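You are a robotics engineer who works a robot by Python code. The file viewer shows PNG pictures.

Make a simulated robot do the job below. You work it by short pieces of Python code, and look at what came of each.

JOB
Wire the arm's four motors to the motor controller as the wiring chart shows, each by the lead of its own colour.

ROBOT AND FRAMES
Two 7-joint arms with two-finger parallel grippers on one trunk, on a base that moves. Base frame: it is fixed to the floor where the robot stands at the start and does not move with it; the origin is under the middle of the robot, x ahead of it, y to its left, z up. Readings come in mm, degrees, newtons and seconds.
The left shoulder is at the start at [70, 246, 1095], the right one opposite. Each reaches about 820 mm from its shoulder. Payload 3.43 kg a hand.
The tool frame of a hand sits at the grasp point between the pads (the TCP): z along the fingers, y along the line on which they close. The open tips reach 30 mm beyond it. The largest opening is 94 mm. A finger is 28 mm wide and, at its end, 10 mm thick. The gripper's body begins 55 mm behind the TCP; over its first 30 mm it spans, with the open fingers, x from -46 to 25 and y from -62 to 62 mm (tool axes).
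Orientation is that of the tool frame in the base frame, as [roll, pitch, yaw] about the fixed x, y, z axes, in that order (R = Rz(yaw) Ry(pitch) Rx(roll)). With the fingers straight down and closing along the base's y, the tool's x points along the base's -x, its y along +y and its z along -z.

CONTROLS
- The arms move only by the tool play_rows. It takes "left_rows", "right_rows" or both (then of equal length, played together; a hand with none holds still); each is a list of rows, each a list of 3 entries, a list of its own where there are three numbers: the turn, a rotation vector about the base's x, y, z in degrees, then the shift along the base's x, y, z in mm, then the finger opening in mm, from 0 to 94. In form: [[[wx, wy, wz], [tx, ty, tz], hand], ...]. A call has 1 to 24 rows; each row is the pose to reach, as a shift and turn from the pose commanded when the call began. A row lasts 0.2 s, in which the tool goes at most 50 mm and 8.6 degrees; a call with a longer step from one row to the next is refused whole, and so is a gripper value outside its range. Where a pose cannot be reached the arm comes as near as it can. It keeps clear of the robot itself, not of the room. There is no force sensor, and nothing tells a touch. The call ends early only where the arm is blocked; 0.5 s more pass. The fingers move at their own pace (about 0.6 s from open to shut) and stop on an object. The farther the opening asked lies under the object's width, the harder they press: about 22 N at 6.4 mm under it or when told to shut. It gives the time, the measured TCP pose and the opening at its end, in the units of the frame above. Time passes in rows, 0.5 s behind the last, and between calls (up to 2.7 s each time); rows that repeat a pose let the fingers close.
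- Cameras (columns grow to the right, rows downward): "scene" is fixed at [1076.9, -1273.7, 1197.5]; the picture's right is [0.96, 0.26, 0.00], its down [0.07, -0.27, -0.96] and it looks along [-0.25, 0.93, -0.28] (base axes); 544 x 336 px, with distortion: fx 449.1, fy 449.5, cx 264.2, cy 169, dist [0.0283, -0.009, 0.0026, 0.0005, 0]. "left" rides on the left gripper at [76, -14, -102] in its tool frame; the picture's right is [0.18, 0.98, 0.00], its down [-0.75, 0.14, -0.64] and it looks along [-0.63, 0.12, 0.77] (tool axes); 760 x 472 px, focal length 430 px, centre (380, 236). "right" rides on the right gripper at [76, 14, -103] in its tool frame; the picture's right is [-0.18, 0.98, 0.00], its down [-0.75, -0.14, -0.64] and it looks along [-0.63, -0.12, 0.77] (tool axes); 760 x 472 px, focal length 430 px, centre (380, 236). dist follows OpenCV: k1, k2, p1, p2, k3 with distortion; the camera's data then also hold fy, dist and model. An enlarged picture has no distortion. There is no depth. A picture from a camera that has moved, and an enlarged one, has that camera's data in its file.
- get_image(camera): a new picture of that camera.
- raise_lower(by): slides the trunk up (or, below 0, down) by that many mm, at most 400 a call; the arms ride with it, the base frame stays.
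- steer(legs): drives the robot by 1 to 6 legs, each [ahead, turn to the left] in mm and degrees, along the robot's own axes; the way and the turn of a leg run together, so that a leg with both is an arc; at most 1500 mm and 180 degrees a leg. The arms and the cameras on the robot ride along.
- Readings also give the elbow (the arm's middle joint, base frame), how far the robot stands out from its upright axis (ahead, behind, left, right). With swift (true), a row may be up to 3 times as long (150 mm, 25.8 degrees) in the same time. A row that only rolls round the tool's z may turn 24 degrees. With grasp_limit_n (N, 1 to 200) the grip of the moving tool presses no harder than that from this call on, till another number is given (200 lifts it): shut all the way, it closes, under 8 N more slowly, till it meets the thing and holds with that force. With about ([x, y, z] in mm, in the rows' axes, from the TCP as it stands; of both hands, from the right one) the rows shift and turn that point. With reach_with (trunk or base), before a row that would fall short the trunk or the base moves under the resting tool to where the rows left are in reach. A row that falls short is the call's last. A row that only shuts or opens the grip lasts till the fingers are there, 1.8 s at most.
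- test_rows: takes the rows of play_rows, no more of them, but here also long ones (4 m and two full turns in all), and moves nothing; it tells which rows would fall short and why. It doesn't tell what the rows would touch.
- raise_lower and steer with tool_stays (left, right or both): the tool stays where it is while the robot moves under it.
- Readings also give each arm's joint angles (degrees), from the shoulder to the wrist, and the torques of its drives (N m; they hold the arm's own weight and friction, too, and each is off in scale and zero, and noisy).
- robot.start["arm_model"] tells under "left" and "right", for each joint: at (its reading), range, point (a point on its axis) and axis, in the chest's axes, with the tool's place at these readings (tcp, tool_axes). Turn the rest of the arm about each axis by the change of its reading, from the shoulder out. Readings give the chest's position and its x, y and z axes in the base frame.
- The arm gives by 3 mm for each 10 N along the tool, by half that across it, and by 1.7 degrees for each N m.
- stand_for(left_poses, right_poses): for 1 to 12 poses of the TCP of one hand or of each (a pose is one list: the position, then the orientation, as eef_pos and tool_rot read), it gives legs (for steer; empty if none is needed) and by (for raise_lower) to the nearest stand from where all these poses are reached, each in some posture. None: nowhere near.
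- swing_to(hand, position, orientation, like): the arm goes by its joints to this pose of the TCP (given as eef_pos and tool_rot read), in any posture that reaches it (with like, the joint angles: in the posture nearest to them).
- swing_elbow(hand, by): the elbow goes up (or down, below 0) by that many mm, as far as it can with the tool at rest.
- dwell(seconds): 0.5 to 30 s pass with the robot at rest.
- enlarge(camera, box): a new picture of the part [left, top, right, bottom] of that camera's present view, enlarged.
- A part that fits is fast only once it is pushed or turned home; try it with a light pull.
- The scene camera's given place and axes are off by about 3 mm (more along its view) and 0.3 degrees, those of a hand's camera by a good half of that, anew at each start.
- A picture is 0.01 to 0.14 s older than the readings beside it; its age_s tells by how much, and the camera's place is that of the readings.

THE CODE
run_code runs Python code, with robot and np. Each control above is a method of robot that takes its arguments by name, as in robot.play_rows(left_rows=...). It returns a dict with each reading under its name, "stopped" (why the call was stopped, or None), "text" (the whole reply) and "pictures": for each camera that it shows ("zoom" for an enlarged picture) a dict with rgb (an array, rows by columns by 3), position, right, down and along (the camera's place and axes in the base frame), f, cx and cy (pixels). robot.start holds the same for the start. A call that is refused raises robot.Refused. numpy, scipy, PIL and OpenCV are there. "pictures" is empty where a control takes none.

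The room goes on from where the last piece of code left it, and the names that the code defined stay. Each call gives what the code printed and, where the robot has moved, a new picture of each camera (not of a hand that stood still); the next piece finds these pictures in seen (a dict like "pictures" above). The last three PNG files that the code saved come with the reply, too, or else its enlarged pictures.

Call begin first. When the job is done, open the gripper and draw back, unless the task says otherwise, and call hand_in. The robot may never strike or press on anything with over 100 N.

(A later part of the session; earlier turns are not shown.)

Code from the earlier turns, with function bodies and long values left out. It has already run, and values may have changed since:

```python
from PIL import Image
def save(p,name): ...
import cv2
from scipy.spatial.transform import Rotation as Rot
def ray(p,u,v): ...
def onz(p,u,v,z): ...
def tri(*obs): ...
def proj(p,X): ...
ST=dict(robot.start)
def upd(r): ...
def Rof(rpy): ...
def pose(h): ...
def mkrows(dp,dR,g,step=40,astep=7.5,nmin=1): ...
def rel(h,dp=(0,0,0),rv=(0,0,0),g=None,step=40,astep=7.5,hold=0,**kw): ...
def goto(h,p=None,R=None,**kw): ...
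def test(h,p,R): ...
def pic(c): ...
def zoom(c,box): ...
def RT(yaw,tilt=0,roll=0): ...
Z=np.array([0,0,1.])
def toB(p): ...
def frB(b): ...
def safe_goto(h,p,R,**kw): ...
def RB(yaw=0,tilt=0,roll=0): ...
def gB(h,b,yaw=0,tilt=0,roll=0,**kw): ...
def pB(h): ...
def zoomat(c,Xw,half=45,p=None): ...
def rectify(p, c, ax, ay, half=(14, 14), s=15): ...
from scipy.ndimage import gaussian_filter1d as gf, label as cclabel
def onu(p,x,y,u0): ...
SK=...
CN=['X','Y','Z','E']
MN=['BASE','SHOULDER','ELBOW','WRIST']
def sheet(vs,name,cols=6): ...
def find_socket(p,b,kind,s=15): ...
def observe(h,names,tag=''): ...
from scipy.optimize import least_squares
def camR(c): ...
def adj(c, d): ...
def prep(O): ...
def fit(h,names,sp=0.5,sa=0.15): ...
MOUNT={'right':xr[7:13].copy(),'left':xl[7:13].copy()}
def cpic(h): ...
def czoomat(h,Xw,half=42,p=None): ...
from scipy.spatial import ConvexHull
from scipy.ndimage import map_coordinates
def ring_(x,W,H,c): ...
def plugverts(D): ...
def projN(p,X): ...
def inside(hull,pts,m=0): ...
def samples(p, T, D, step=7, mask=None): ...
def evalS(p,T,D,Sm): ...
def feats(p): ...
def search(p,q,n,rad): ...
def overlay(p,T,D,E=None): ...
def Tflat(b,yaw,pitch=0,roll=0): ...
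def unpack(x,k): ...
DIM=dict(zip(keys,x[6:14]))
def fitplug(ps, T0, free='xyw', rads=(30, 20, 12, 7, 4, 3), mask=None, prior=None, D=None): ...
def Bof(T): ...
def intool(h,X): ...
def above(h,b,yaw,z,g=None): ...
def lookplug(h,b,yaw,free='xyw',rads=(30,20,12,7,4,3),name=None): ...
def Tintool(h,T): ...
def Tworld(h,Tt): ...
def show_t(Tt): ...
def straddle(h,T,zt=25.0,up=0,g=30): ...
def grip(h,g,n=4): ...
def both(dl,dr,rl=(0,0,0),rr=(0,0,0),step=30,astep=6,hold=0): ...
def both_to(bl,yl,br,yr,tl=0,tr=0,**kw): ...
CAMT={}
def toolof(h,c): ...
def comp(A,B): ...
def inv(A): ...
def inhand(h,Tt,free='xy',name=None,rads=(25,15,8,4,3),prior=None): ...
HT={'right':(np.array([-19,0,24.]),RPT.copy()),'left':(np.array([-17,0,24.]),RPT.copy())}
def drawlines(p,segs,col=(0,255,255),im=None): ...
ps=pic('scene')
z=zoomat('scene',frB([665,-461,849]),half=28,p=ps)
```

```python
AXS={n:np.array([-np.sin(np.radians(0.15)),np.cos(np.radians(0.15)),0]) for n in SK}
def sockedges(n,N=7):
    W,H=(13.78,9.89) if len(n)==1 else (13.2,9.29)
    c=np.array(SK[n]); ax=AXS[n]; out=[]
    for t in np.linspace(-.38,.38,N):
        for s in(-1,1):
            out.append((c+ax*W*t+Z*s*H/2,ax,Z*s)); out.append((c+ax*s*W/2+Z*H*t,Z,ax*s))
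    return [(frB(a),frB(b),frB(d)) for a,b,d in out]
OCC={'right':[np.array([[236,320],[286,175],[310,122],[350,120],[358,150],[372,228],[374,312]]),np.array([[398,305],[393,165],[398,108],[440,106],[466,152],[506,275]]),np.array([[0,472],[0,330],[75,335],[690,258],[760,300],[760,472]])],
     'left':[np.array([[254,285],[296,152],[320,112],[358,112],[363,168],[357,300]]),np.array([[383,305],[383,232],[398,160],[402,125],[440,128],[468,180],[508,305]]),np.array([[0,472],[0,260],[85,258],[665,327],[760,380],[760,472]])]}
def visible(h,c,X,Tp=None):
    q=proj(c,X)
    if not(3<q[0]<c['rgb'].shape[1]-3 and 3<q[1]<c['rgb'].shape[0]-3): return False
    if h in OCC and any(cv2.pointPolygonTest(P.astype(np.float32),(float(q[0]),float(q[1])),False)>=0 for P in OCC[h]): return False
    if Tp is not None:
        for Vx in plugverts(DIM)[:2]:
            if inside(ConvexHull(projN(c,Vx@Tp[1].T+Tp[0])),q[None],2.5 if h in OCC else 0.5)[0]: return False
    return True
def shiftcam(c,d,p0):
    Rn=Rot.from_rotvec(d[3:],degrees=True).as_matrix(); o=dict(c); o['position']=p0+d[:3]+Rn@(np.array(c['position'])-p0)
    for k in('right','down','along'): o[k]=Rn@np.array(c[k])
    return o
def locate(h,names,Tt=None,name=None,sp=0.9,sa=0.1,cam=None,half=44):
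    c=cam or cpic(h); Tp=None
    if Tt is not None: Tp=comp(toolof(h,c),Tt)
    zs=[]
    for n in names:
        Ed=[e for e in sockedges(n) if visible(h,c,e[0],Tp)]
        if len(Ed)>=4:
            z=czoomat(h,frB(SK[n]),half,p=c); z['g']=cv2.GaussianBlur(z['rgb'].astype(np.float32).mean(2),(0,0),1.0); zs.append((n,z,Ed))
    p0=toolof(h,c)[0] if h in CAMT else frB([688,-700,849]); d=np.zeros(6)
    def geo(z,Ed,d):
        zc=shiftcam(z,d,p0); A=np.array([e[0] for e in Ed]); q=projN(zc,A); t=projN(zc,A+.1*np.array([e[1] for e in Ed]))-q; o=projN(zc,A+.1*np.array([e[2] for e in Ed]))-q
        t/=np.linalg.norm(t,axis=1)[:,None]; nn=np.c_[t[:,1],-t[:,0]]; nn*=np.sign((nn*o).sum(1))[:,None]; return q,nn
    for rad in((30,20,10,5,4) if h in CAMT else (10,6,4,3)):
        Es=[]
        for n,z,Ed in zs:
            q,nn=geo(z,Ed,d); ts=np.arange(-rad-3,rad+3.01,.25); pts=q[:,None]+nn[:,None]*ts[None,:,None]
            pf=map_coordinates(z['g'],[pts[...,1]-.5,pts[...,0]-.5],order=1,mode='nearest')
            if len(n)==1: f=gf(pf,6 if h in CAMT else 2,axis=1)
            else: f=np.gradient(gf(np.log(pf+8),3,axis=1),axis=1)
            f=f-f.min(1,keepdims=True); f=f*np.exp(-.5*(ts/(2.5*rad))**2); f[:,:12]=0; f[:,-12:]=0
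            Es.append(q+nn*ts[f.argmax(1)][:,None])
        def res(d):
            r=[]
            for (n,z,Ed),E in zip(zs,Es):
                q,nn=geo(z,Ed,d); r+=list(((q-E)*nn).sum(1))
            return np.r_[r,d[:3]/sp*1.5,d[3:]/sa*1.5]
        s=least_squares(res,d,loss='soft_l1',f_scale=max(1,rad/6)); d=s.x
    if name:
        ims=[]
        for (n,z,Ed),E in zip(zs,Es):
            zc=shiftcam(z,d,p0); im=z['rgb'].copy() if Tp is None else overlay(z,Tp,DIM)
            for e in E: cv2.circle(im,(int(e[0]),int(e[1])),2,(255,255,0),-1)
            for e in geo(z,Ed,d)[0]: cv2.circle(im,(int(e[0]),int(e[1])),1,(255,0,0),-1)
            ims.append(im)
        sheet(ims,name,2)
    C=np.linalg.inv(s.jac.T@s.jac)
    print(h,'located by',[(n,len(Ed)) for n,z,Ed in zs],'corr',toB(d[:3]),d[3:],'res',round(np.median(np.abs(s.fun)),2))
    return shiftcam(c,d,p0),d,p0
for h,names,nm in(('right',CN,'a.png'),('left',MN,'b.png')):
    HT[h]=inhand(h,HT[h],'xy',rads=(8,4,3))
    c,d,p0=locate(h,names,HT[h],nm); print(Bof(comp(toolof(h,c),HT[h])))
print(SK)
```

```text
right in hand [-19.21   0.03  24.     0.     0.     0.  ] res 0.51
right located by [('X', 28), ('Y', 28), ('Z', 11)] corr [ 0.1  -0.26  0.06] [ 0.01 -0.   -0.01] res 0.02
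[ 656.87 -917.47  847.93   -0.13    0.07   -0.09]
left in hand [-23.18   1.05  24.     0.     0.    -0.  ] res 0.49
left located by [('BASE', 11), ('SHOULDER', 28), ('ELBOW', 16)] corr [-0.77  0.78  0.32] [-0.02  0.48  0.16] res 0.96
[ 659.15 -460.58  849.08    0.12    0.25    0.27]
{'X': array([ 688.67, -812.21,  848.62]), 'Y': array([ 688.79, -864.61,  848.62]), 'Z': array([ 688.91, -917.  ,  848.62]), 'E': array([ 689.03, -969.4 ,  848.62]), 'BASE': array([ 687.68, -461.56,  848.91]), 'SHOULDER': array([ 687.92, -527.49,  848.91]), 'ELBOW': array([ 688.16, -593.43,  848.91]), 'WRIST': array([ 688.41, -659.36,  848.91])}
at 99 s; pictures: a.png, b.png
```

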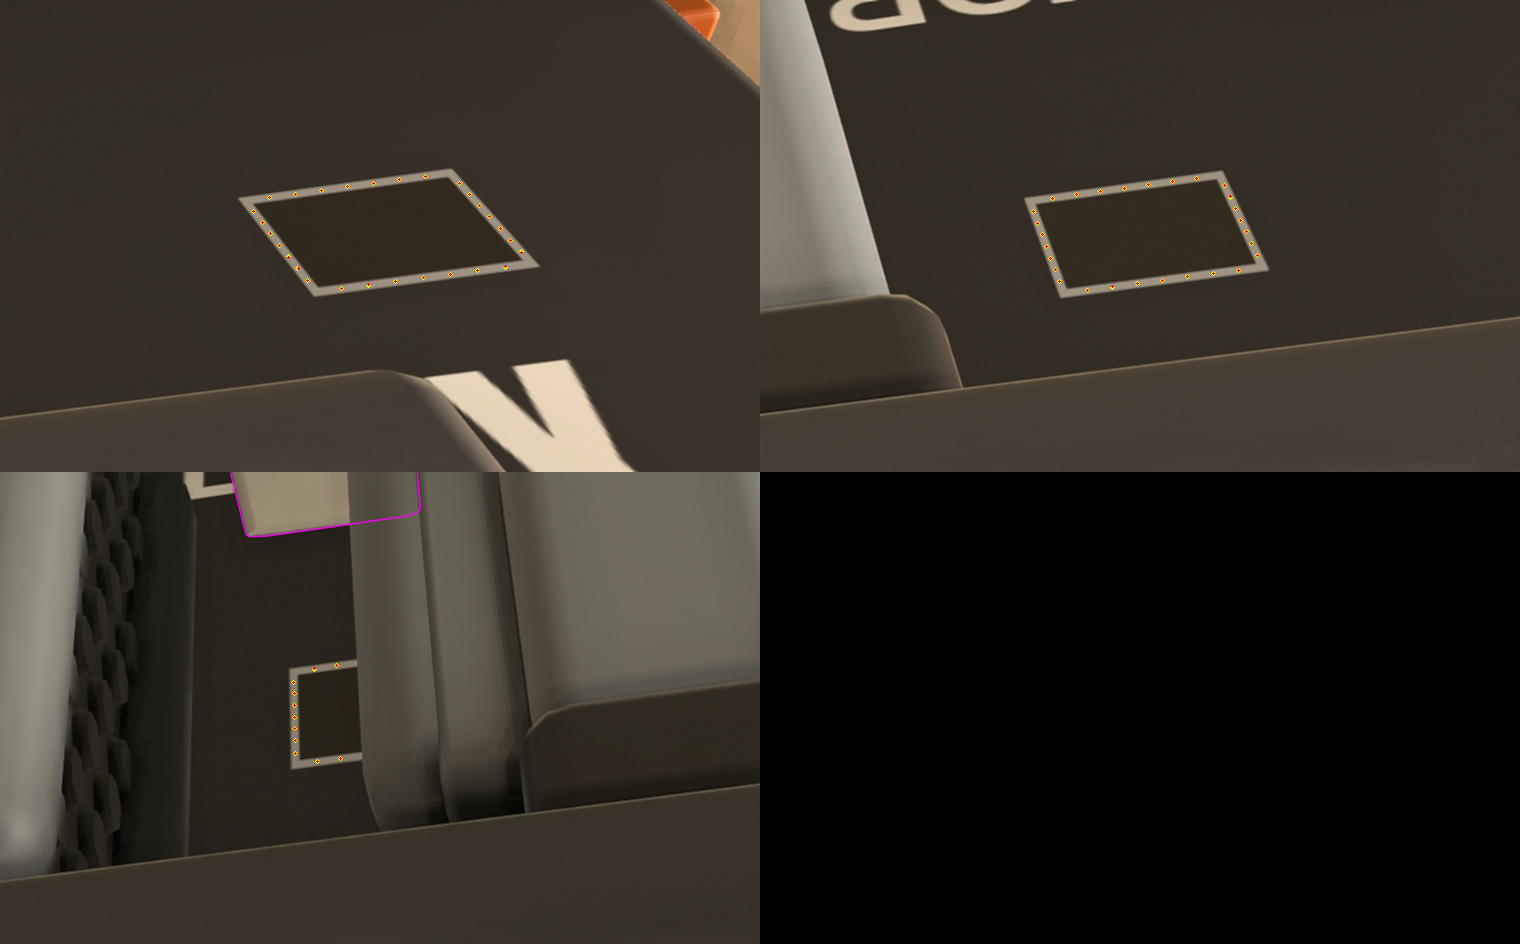

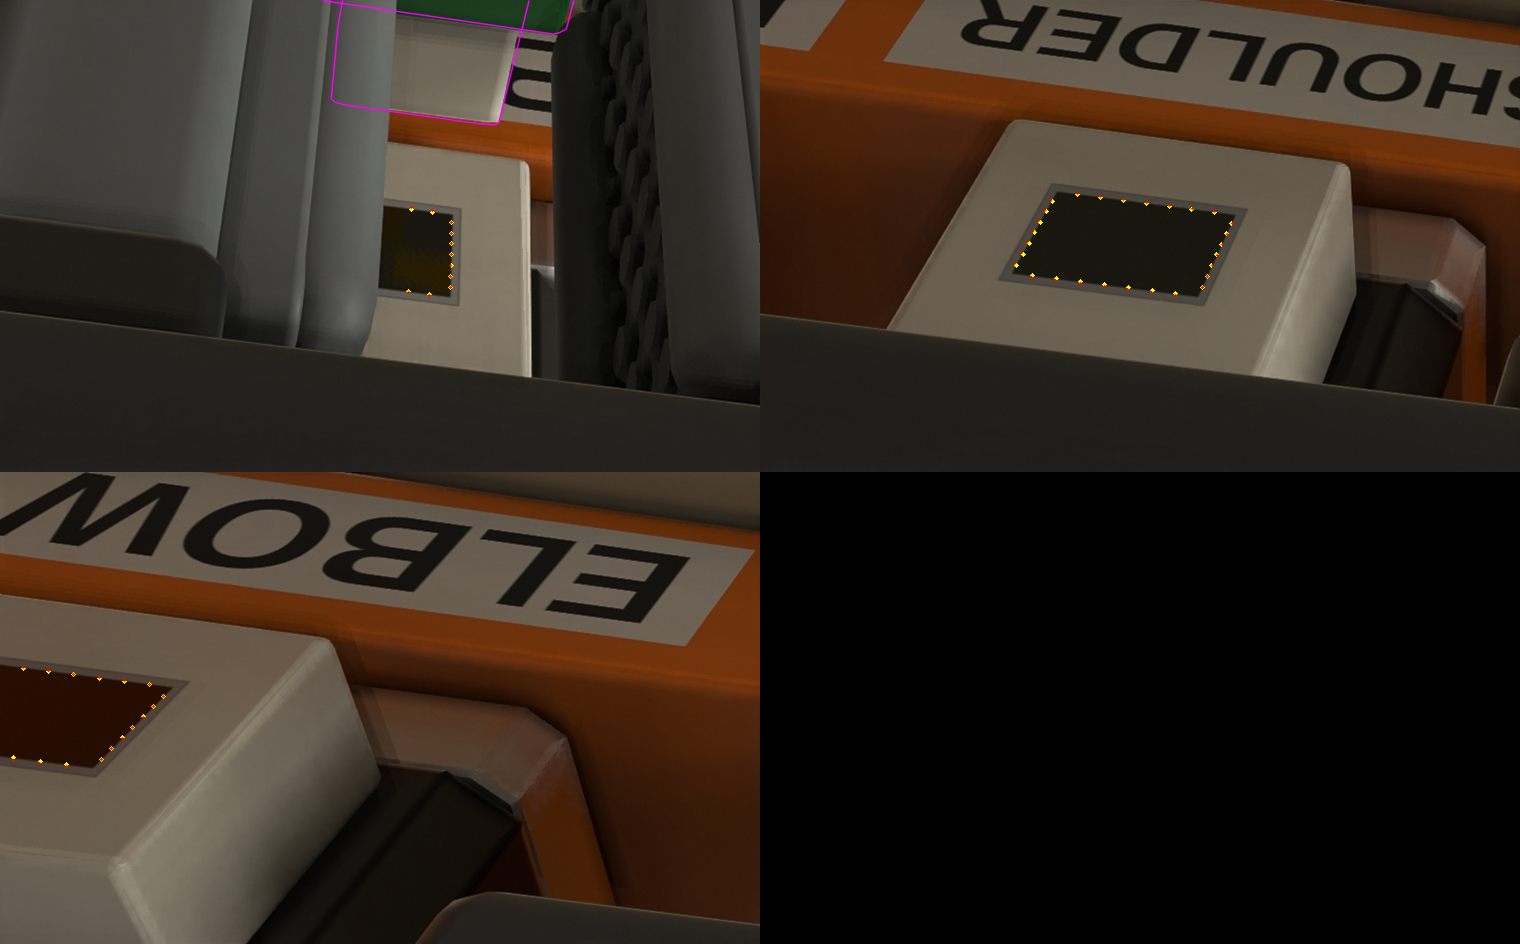

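```python
import inspect
def locate(h,names,Tt=None,name=None,sp=0.7,sa=0.08,cam=None,half=44,Tp=None,quiet=False):
    c=cam or cpic(h)
    if Tt is not None: Tp=comp(toolof(h,c),Tt)
    zs=[]
    for n in names:
        Ed=[e for e in sockedges(n) if visible(h,c,e[0],Tp)]
        if len(Ed)>=4:
            z=czoomat(h,frB(SK[n]),half,p=c); z['g']=cv2.GaussianBlur(z['rgb'].astype(np.float32).mean(2),(0,0),1.0 if h in CAMT else .6); zs.append((n,z,Ed))
    p0=toolof(h,c)[0] if h in CAMT else frB([688,-700,849]); d=np.zeros(6)
    def geo(z,Ed,d):
        zc=shiftcam(z,d,p0); A=np.array([e[0] for e in Ed]); q=projN(zc,A); t=projN(zc,A+.1*np.array([e[1] for e in Ed]))-q; o=projN(zc,A+.1*np.array([e[2] for e in Ed]))-q
        t/=np.linalg.norm(t,axis=1)[:,None]; nn=np.c_[t[:,1],-t[:,0]]; nn*=np.sign((nn*o).sum(1))[:,None]; return q,nn
    for rad in((30,20,10,5,4) if h in CAMT else (6,4,3,3)):
        Es=[]
        for n,z,Ed in zs:
            q,nn=geo(z,Ed,d); ts=np.arange(-rad-3,rad+3.01,.25); pts=q[:,None]+nn[:,None]*ts[None,:,None]
            pf=map_coordinates(z['g'],[pts[...,1]-.5,pts[...,0]-.5],order=1,mode='nearest')
            if len(n)==1: f=gf(pf,6 if h in CAMT else 2,axis=1)
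            else: f=np.gradient(gf(pf if rad<15 else np.log(pf+8),3,axis=1),axis=1)
            f=f-f.min(1,keepdims=True); f=f*np.exp(-.5*(ts/(2.5*rad))**2); f[:,:12]=0; f[:,-12:]=0
            Es.append(q+nn*ts[f.argmax(1)][:,None])
        def res(d):
            r=[]
            for (n,z,Ed),E in zip(zs,Es):
                q,nn=geo(z,Ed,d); r+=list(((q-E)*nn).sum(1))
            return np.r_[r,d[:3]/sp*1.5,d[3:]/sa*1.5]
        s=least_squares(res,d,loss='soft_l1',f_scale=max(1,rad/6)); d=s.x
    if name:
        ims=[]
        for (n,z,Ed),E in zip(zs,Es):
            im=z['rgb'].copy() if (Tp is None or Tt is None) else overlay(z,Tp,DIM)
            for e in E: cv2.circle(im,(int(e[0]),int(e[1])),2 if h in CAMT else 1,(255,255,0),-1)
            for e in geo(z,Ed,d)[0]: cv2.circle(im,(int(e[0]),int(e[1])),1 if h in CAMT else 0,(255,0,0),-1)
            ims.append(im)
        sheet(ims,name,2)
    if not quiet: print(h,'located by',[(n,len(Ed)) for n,z,Ed in zs],'corr',toB(d[:3]),d[3:],'res',round(np.median(np.abs(s.fun)),2))
    return shiftcam(c,d,p0),d,p0
PW={}
for h,names in(('right',CN),('left',MN)):
    c,d,p0=locate(h,names,HT[h]); PW[h]=comp(toolof(h,c),HT[h]); print(Bof(PW[h]))
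def sideim(z,T,n,k=3,crop=(75,50)):
    big={**z,'rgb':cv2.resize(z['rgb'],None,fx=k,fy=k,interpolation=cv2.INTER_CUBIC),'f':z['f']*k,'cx':z['cx']*k,'cy':z['cy']*k}; big.pop('ft',None)
    big['rgb']=np.clip(255*(big['rgb']/255.)**0.75,0,255).astype(np.uint8)
    raw=big['rgb'].copy()
    im=overlay(big,T,DIM)
    W,H=(13.78,9.89) if len(n)==1 else (13.2,9.29)
    im=drawlines(big,[[frB(np.array(SK[n])+[0,a*W/2,b*H/2]) for a,b in((1,1),(1,-1),(-1,-1),(-1,1),(1,1))]],im=im)
    u,v=proj(big,(frB(SK[n])+T[0])/2).astype(int)
    f=lambda I: I[max(0,v-crop[1]*k):v+crop[1]*k,max(0,u-crop[0]*k):u+crop[0]*k]
    return np.hstack([f(raw),f(im)])
ps=pic('scene')
zs1=zoomat('scene',frB([672,-917,849]),half=28,p=ps); zs2=zoomat('scene',frB([672,-461,849]),half=28,p=ps)
Image.fromarray(sideim(zs1,PW['right'],'Z',4,(90,55))).save('a.png'); Image.fromarray(sideim(zs2,PW['left'],'BASE',5,(70,45))).save('b.png')
```

```text
right located by [('X', 28), ('Y', 28), ('Z', 11)] corr [ 0.1  -0.26  0.06] [ 0.01 -0.   -0.01] res 0.01
[ 656.88 -917.47  847.92   -0.13    0.07   -0.09]
left located by [('BASE', 11), ('SHOULDER', 28), ('ELBOW', 16)] corr [-0.76  0.83 -0.06] [0.   0.21 0.1 ] res 0.92
[ 659.27 -460.59  848.8     0.06   -0.      0.18]
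at 99 s; pictures: a.png, b.png
```

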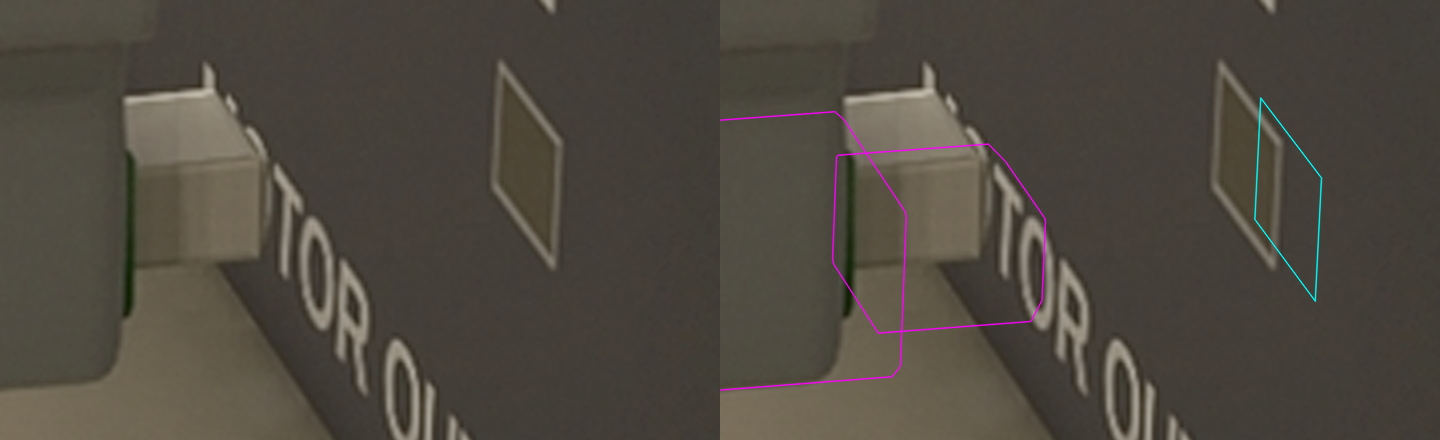

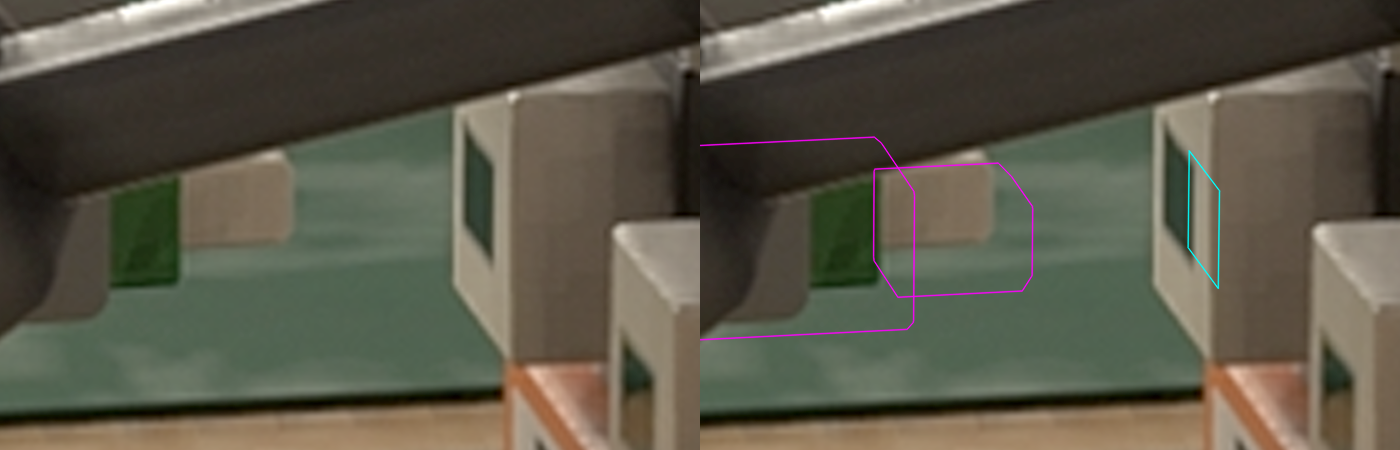

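```python
MOUNT['scene']=np.array([2.8,2.4,0,0,0,0.])
c0=cpic('scene')
c,d,p0=locate('scene',['Y','Z','E','BASE'],name='c.png',sp=3,sa=0.3,cam=c0,half=28)
raw=pic('scene'); Rr=camR(raw)
MOUNT['scene']=np.r_[Rr.T@(c['position']-raw['position']),Rot.from_matrix(Rr.T@camR(c)).as_rotvec(degrees=True)]; print(MOUNT['scene'])
zs1=czoomat('scene',frB([672,-917,849]),half=28); zs2=czoomat('scene',frB([672,-461,849]),half=28)
def slide(h,Tt,dz):
    # move along the hand camera's ray through the nose's visible corner
    sg=-1 if h=='right' else 1
    P=Tt[0]+Tt[1]@np.array([10.5,sg*6,4.4]); r=P-CAMT[h][0]; return Tt[0]+r*dz/r[2],Tt[1]
A={}
for h,dz in(('right',-1.7),('left',-2.7)):
    Tt=slide(h,HT[h],dz); A[h]=comp(comp(PW[h],inv(HT[h])),Tt); print(show_t(Tt),Bof(A[h]))
Image.fromarray(sideim(zs1,A['right'],'Z',4,(90,55))).save('a.png'); Image.fromarray(sideim(zs2,A['left'],'BASE',5,(70,45))).save('b.png')
```

```text
scene located by [('Y', 28), ('Z', 28), ('E', 28), ('BASE', 28)] corr [-0.67 -1.89  0.7 ] [ 0.02 -0.02  0.08] res 0.24
[ 3.64  2.52 -2.22  0.01 -0.07 -0.05]
[-17.77   0.3   22.3    0.     0.     0.  ] [ 655.44 -917.19  849.62   -0.13    0.07   -0.09]
[-20.8    0.63  21.3    0.     0.    -0.  ] [ 656.88 -461.02  851.5     0.06   -0.      0.18]
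at 99 s; pictures: c.png, a.png, b.png
```

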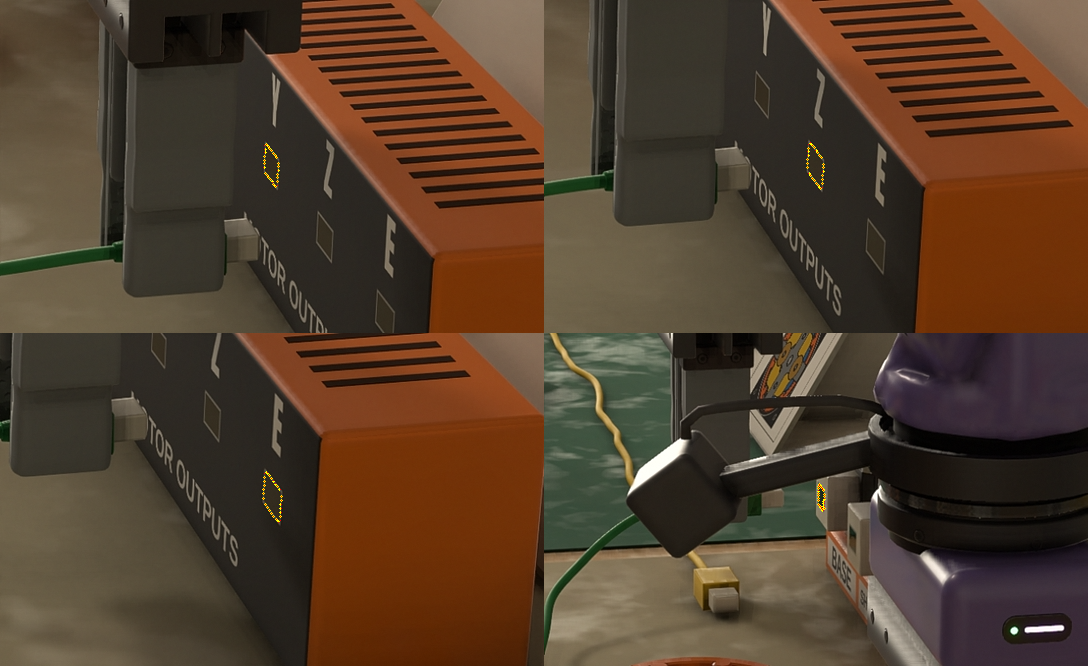

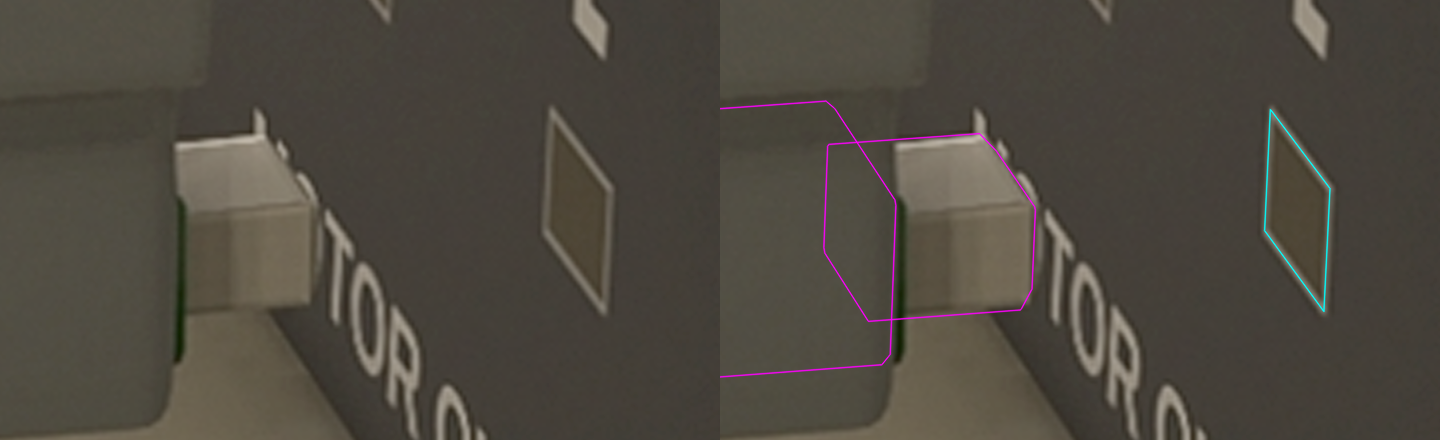

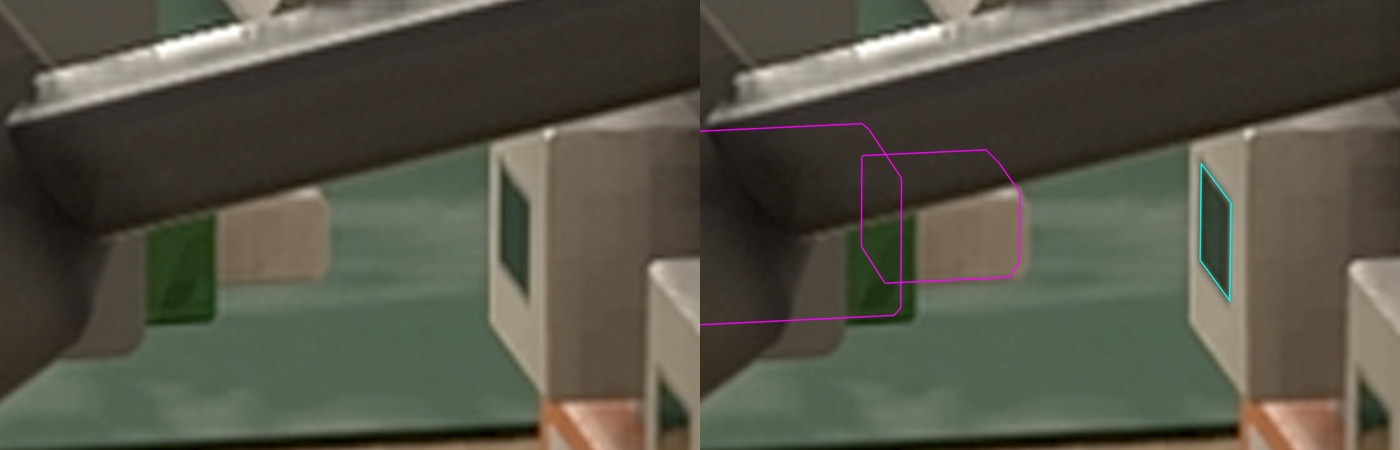

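```python
DIM['h']=8.4; DIM['H']=13.1
HT['right']=slide('right',HT['right'],-1.7); HT['left']=slide('left',HT['left'],-2.1)
FREE={'right':list(CN),'left':list(MN)}
def measure(h,n,side=True,refit=True,tag='a'):
    if refit: HT[h]=inhand(h,HT[h],'xy',rads=(8,4,3))
    c,d,p0=locate(h,FREE[h],HT[h]); T=comp(toolof(h,c),HT[h]); PW[h]=T; b=Bof(T)
    e=b[:3]-SK[n]; print('  plug front minus socket',e,'gap',round(-e[0]-DIM['l'],2),'angles',b[3:])
    if side:
        zs=czoomat('scene',(frB(SK[n])+T[0])/2,half=28); k=4 if len(n)==1 else 5
        A_=sideim(zs,T,n,k,(50,45) if k==4 else (40,36))
        z=czoomat(h,T[0]+T[1][:,0]*8,42); z=shiftcam(z,d,p0)
        W,H=(13.78,9.89) if len(n)==1 else (13.2,9.29)
        im=overlay(z,T,DIM); im=drawlines(z,[[frB(np.array(SK[n])+[0,a*W/2,b_*H/2]) for a,b_ in((1,1),(1,-1),(-1,-1),(-1,1),(1,1))]],im=im)
        im=np.clip(255*(im/255.)**0.7,0,255).astype(np.uint8)
        im=cv2.resize(im,(int(760*A_.shape[0]/472),A_.shape[0]),interpolation=cv2.INTER_AREA)
        Image.fromarray(np.hstack([A_,im])).save(tag+'.png')
    return e,b[3:]
def nudge(h,e,gap,gain=1.0,step=6,rv=(0,0,0)):
    d=np.array([-(gap+DIM['l'])-e[0],-e[1]*gain,-e[2]*gain]); print('  move',d)
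    return rel(h,frB(d),rv=rv,step=step,hold=2)
e,a=measure('right','Z',side=False)
nudge('right',e,3)
e,a=measure('right','Z')
```

```text
right in hand [-17.99   0.27  22.3    0.     0.     0.  ] res 0.25
right located by [('X', 28), ('Y', 28), ('Z', 11)] corr [ 0.1  -0.26  0.06] [ 0.01 -0.   -0.01] res 0.02
  plug front minus socket [-33.25  -0.23   1.  ] gap 21.66 angles [-0.13  0.07 -0.09]
  move [18.66  0.23 -1.  ]
right in hand [-17.96   0.24  22.3    0.     0.     0.  ] res 0.45
right located by [('X', 28), ('Y', 28), ('Z', 5), ('E', 11)] corr [ 0.17 -1.28 -0.76] [0.01 0.01 0.01] res 0.03
  plug front minus socket [-14.61  -0.83   0.52] gap 3.01 angles [-0.1  -0.06 -0.07]
at 101 s; pictures: scene, right, a.png
```

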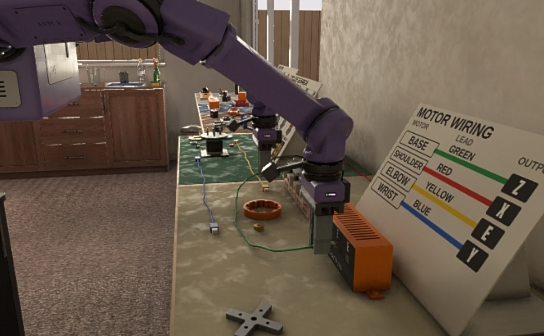

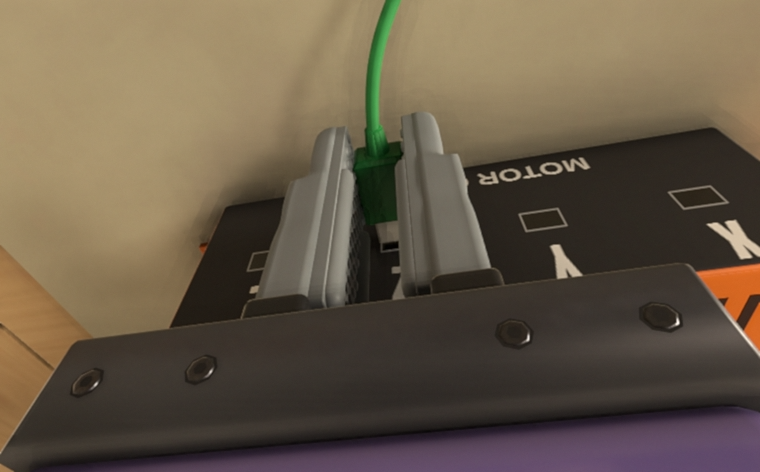

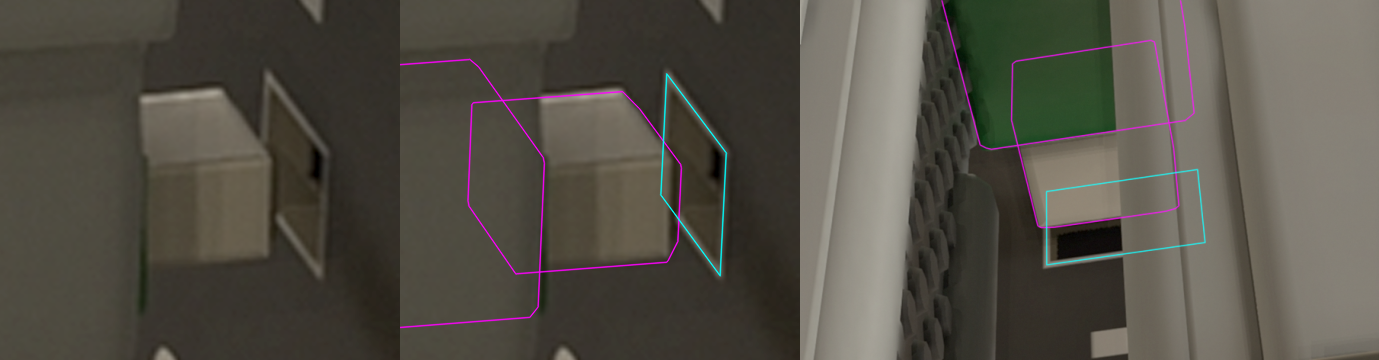

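```python
HT['right']=slide('right',HT['right'],-0.25)
e,a=measure('right','Z',side=False,refit=False)
nudge('right',e,1.2)
e,a=measure('right','Z')
```

```text
right located by [('X', 28), ('Y', 28), ('Z', 5), ('E', 11)] corr [ 0.17 -1.28 -0.76] [0.01 0.01 0.01] res 0.05
  plug front minus socket [-14.82  -0.79   0.77] gap 3.23 angles [-0.1  -0.06 -0.07]
  move [ 2.03  0.79 -0.77]
right in hand [-17.81   0.28  22.05   0.     0.     0.  ] res 0.52
right located by [('X', 28), ('Y', 28), ('Z', 6), ('E', 11)] corr [ 0.37 -0.41 -0.36] [0.01 0.01 0.06] res 0.02
  plug front minus socket [-12.23   0.01  -0.46] gap 0.64 angles [-0.1   0.07 -0.07]
at 101 s; pictures: scene, a.png
```

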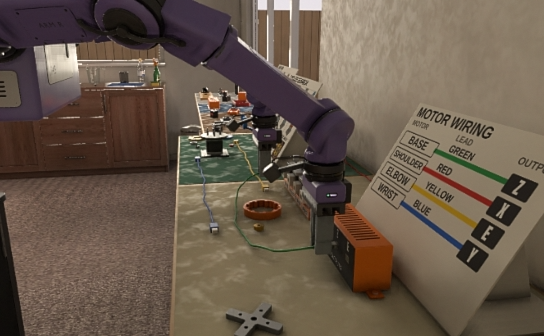

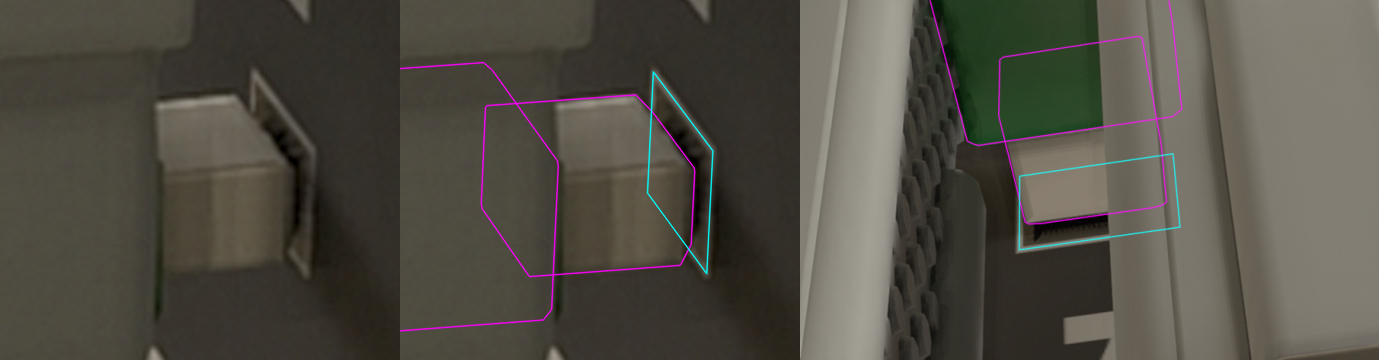

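```python
def tq(h): return np.array(ST[h+'_joint torques'])
t0=tq('right')
rel('right',frB([6,0,0.35]),step=2,hold=1); print(tq('right')-t0)
e,a=measure('right','Z',refit=False)
```

```text
[ 1.51 -0.56  0.24 -1.33 -0.12  0.52  0.08]
right located by [('X', 28), ('Y', 28), ('E', 15)] corr [0.64 0.04 0.31] [0.01 0.01 0.06] res 0.03
  plug front minus socket [-8.28  0.07 -0.05] gap -3.31 angles [-0.15  0.17 -0.03]
at 102 s; pictures: scene, right, a.png
```

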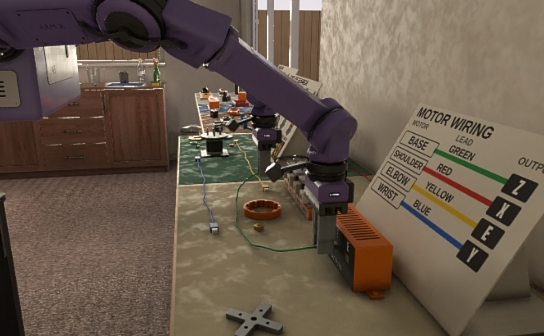

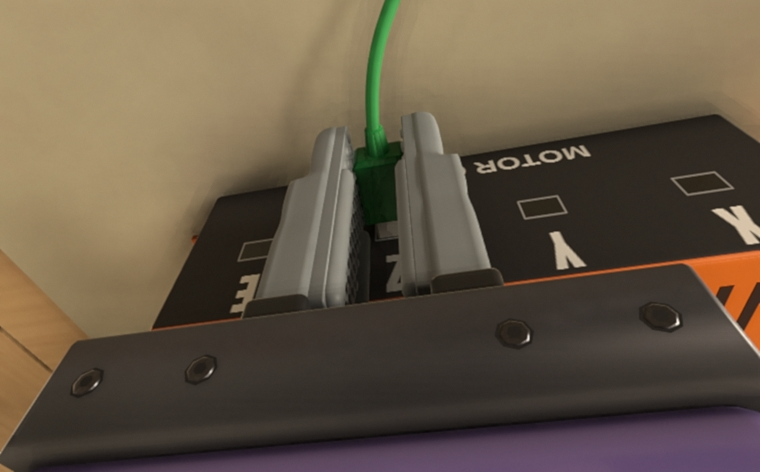

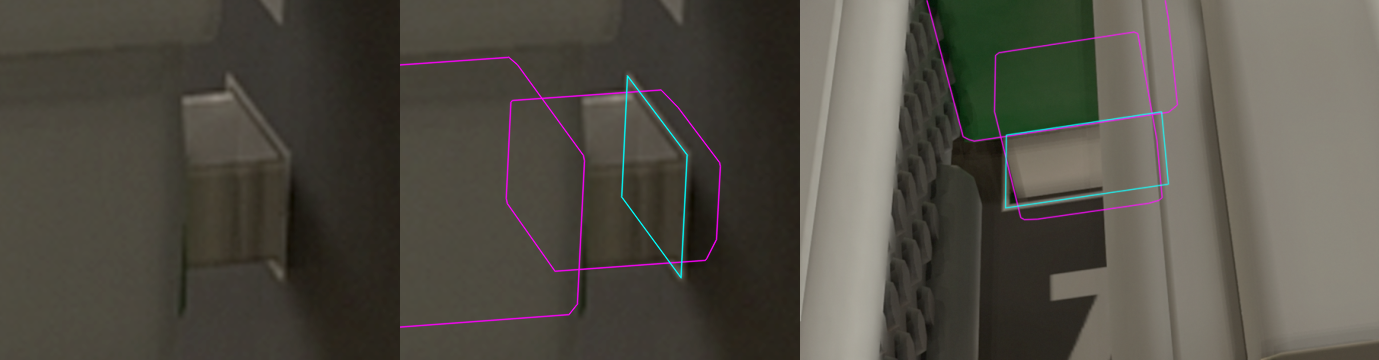

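```python
def bodyfit(h,name=None,rads=(12,8,4,3)):
    Tt=HT[h]; c=cpic(h); T0=comp(toolof(h,c),Tt); z=czoomat(h,T0[0]-T0[1][:,0]*6,62,p=c); T0=comp(toolof(h,z),Tt)
    sg=1 if h=='right' else -1
    def mask(part,X): return part==0 and X[1]*sg<0 and X[0]>-1 and X[2]>0 and abs(X[1])<7.5
    T,m,ims=fitplug([z],T0,'x',rads,mask=mask)
    if name: Image.fromarray(ims[0]).save(name)
    Tn=comp(inv(toolof(h,z)),T); print(h,'slip along axis',round(Tn[0][0]-Tt[0][0],2),'res',round(m,2)); return Tn
rel('right',frB([8,0,0]),step=2,hold=1); print(tq('right')-t0)
bodyfit('right','b.png')
e,a=measure('right','Z',refit=False)
```

```text
[ 4.74 -0.75  2.12 -3.86 -0.41  1.97  0.03]
right slip along axis 0.02 res 0.47
right located by [('X', 28), ('Y', 28), ('E', 19)] corr [ 0.16 -0.49 -0.97] [ 0.02  0.02 -0.05] res 0.02
  plug front minus socket [-4.13  0.04  0.07] gap -7.46 angles [-0.01  0.62 -0.09]
at 104 s; pictures: scene, right, b.png, a.png
```

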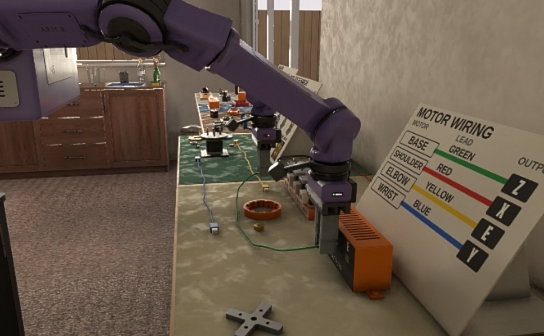

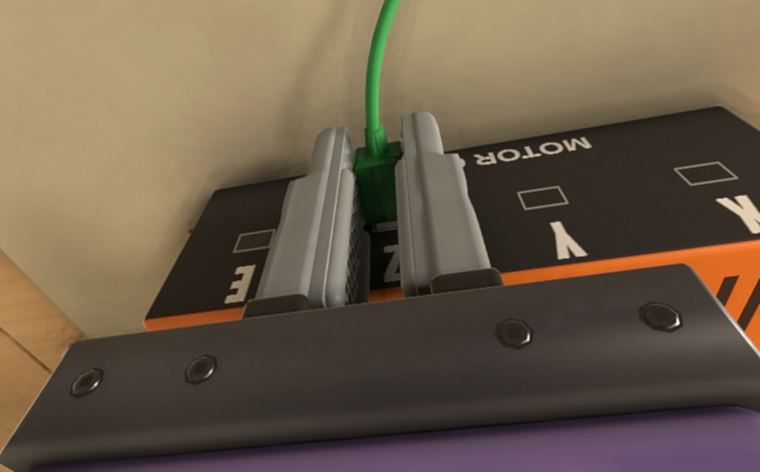

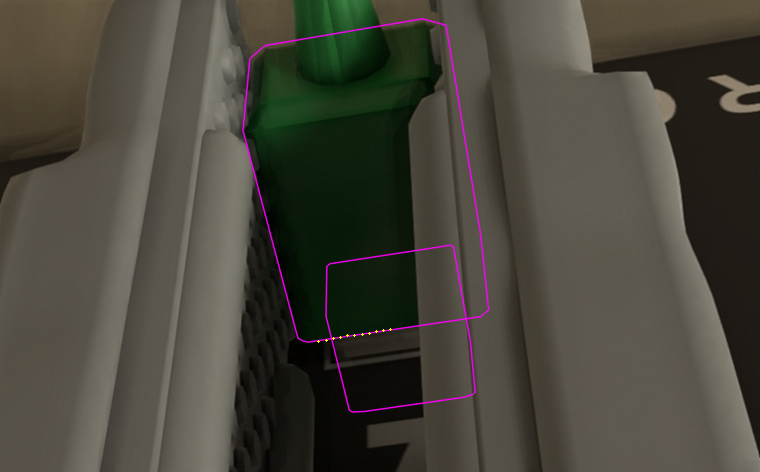

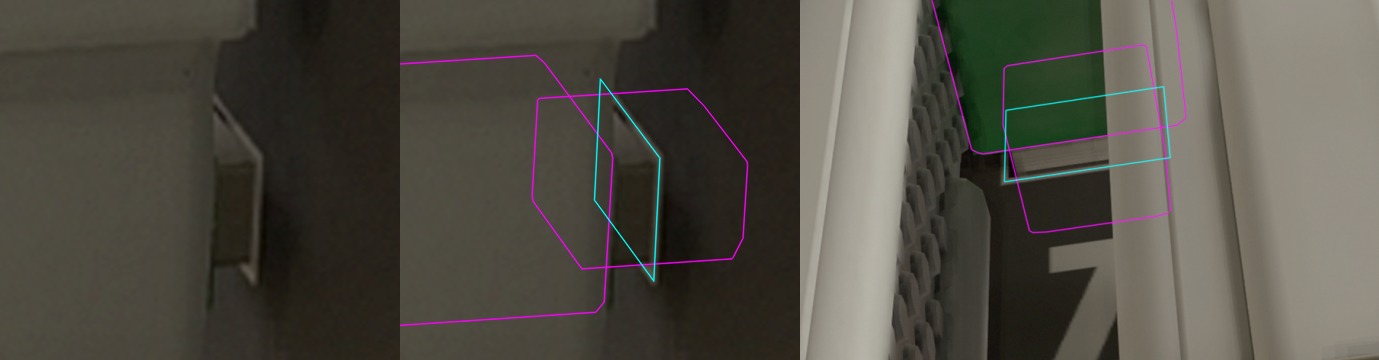

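```python
def fk(h,q):
    M=robot.start['arm_model'][h]; pts=np.array(M['point'],float); axs=np.array(M['axis'],float); tcp=np.array(M['tcp'],float); ta=np.array(M['tool_axes'],float)
    dq=np.array(q)-np.array(M['at'])
    for i in range(7):
        Rm=Rot.from_rotvec(axs[i]/np.linalg.norm(axs[i])*dq[i],degrees=True).as_matrix()
        pts[i+1:]=(pts[i+1:]-pts[i])@Rm.T+pts[i]; axs[i+1:]=axs[i+1:]@Rm.T; tcp=Rm@(tcp-pts[i])+pts[i]; ta=ta@Rm.T
    C=np.array(ST['chest axes'],float); c=np.array(ST['chest position'],float)
    return pts@C+c,axs@C,tcp@C+c,ta@C
def force(h,t0):
    pts,axs,tcp,ta=fk(h,ST[h+'_joint angles']); X=tcp+ta[2]*22
    J=np.cross(axs,(X-pts)/1000); w=np.array([.4,.4,.6,.6,1.5,1.5,1.5])
    F=np.linalg.lstsq(J*w[:,None],(tq(h)-t0)*w,rcond=None)[0]; return toB(F)
print(fk('right',ST['right_joint angles'])[2],pose('right')[0],'force',force('right',t0))
rel('right',frB([4,0,0]),step=2,hold=1); print('force',force('right',t0))
bodyfit('right')
e,a=measure('right','Z',refit=False)
```

```text
[ 993.2  -549.28  870.42] [ 991.6 -550.4  869.8] force [12.41 -0.48  0.28]
force [13.18 -1.23  0.68]
right slip along axis -0.17 res 0.01
right located by [('X', 28), ('Y', 28), ('E', 24)] corr [-0.39 -0.4   0.17] [-0.02  0.01  0.03] res 0.22
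  plug front minus socket [-0.13 -0.05  0.11] gap -11.46 angles [ 0.02  0.62 -0.08]
at 104 s; pictures: scene, right, a.png
```

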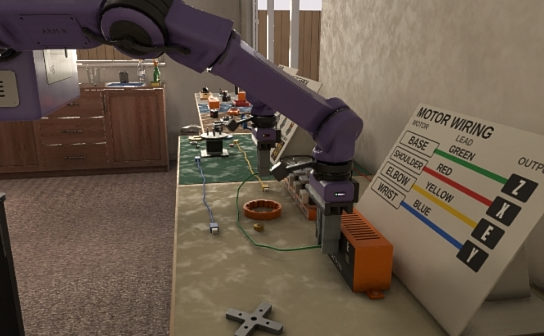

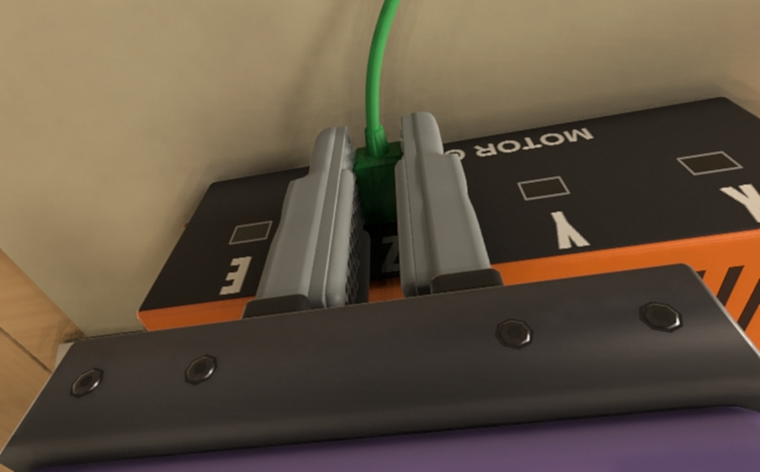

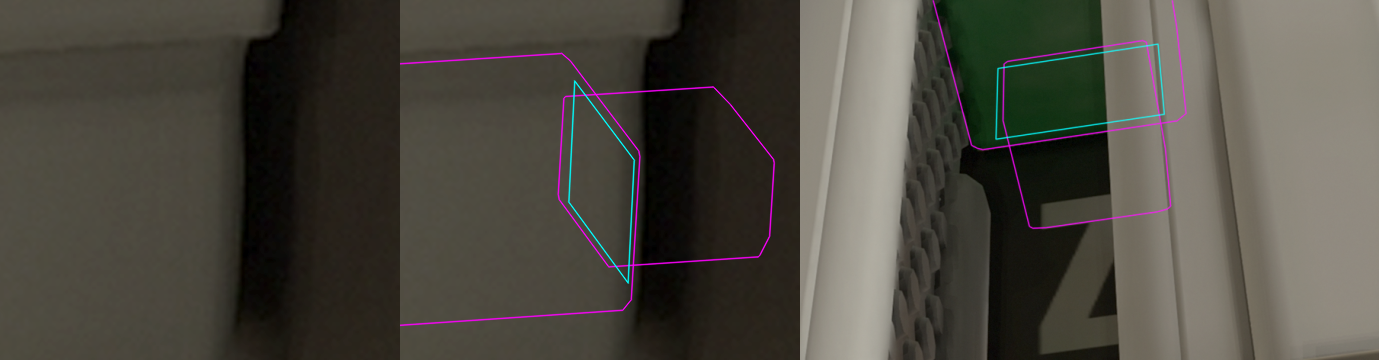

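```python
rel('right',frB([2.5,0,0]),step=1.5,hold=1); print('force',force('right',t0))
e,a=measure('right','Z',refit=False,side=False)
rel('right',frB([-8,0,0]),step=3,hold=1); print('force',force('right',t0))
e,a=measure('right','Z',refit=False,side=False)
rel('right',frB([-2,0,0]),step=2,hold=1); print('force',force('right',t0))
bodyfit('right')
e,a=measure('right','Z',refit=False,side=False)
```

```text
force [18.91 -0.62  0.2 ]
right located by [('X', 28), ('Y', 28), ('E', 28)] corr [-0.81 -0.93 -1.11] [0.02 0.03 0.02] res 0.02
  plug front minus socket [-0.06 -0.05  0.14] gap -11.53 angles [ 0.02  0.99 -0.13]
force [1.98 1.72 1.49]
right located by [('X', 28), ('Y', 28), ('E', 21)] corr [ 0.85 -1.03 -0.71] [ 0.08  0.05 -0.03] res 0.02
  plug front minus socket [-0.1  -0.01  0.1 ] gap -11.49 angles [-0.17  0.16 -0.19]
force [-4.15  0.22  1.55]
right slip along axis -0.09 res 0.5
right located by [('X', 28), ('Y', 28), ('E', 21)] corr [-0.23 -0.25 -0.41] [0.01 0.03 0.01] res 0.03
  plug front minus socket [-0.2   0.    0.06] gap -11.39 angles [-0.17 -0.19 -0.13]
at 107 s; pictures: scene, 410_zoom.png, 411_zoom.png, 412_zoom.png
```

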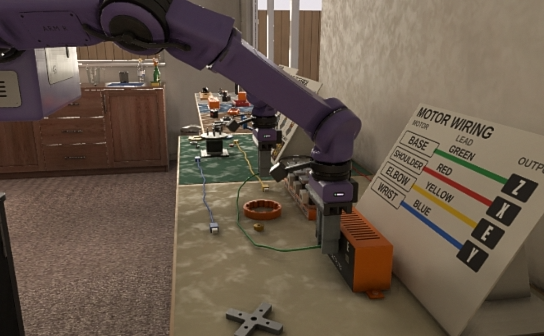

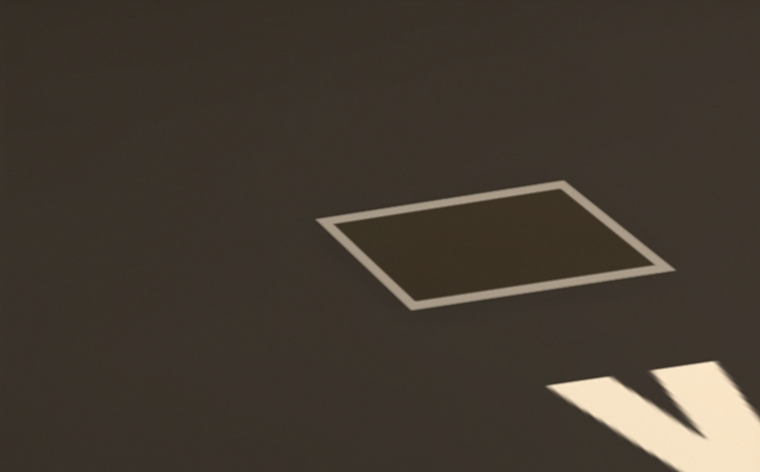

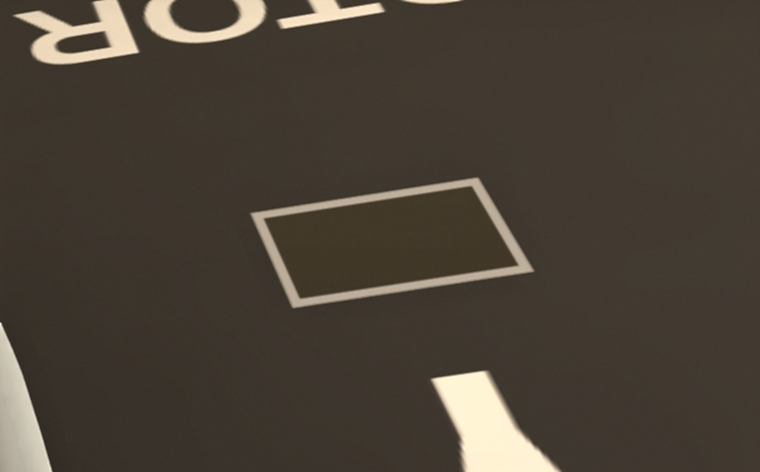

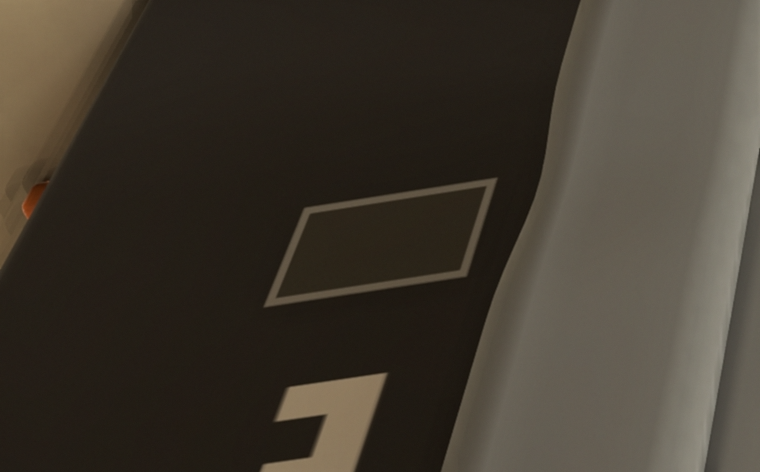

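```python
rel('right',frB([2.2,0,0]),step=2,hold=1); print('force',force('right',t0))
grip('right',30)
rel('right',frB([-4,0,25]),step=8); rel('right',frB([-50,0,70]),step=25)
FREE['right'].remove('Z')
z=czoomat('scene',frB([672,-917,849]),half=28); save(z,'b.png')
gB('right',[520,-900,1020],0,0)
e,a=measure('left','BASE',side=False)
nudge('left',e,3.5)
e,a=measure('left','BASE')
```

```text
force [-1.01  1.66  1.32]
left in hand [-21.61   0.64  21.9    0.     0.    -0.  ] res 0.52
left located by [('BASE', 11), ('SHOULDER', 28), ('ELBOW', 16)] corr [-0.89  0.68  0.38] [0.02 0.2  0.05] res 0.78
  plug front minus socket [-30.47   0.39   1.83] gap 18.88 angles [0.07 0.04 0.14]
  move [15.38 -0.39 -1.83]
left in hand [-21.63   0.56  21.9   -0.     0.    -0.  ] res 0.48
left located by [('BASE', 6), ('SHOULDER', 28), ('ELBOW', 10)] corr [-0.99  1.   -1.02] [0.02 0.11 0.09] res 1.05
  plug front minus socket [-15.14   0.13   0.4 ] gap 3.55 angles [ 0.05 -0.05  0.23]
at 114 s; pictures: scene, right, left, b.png, a.png
```

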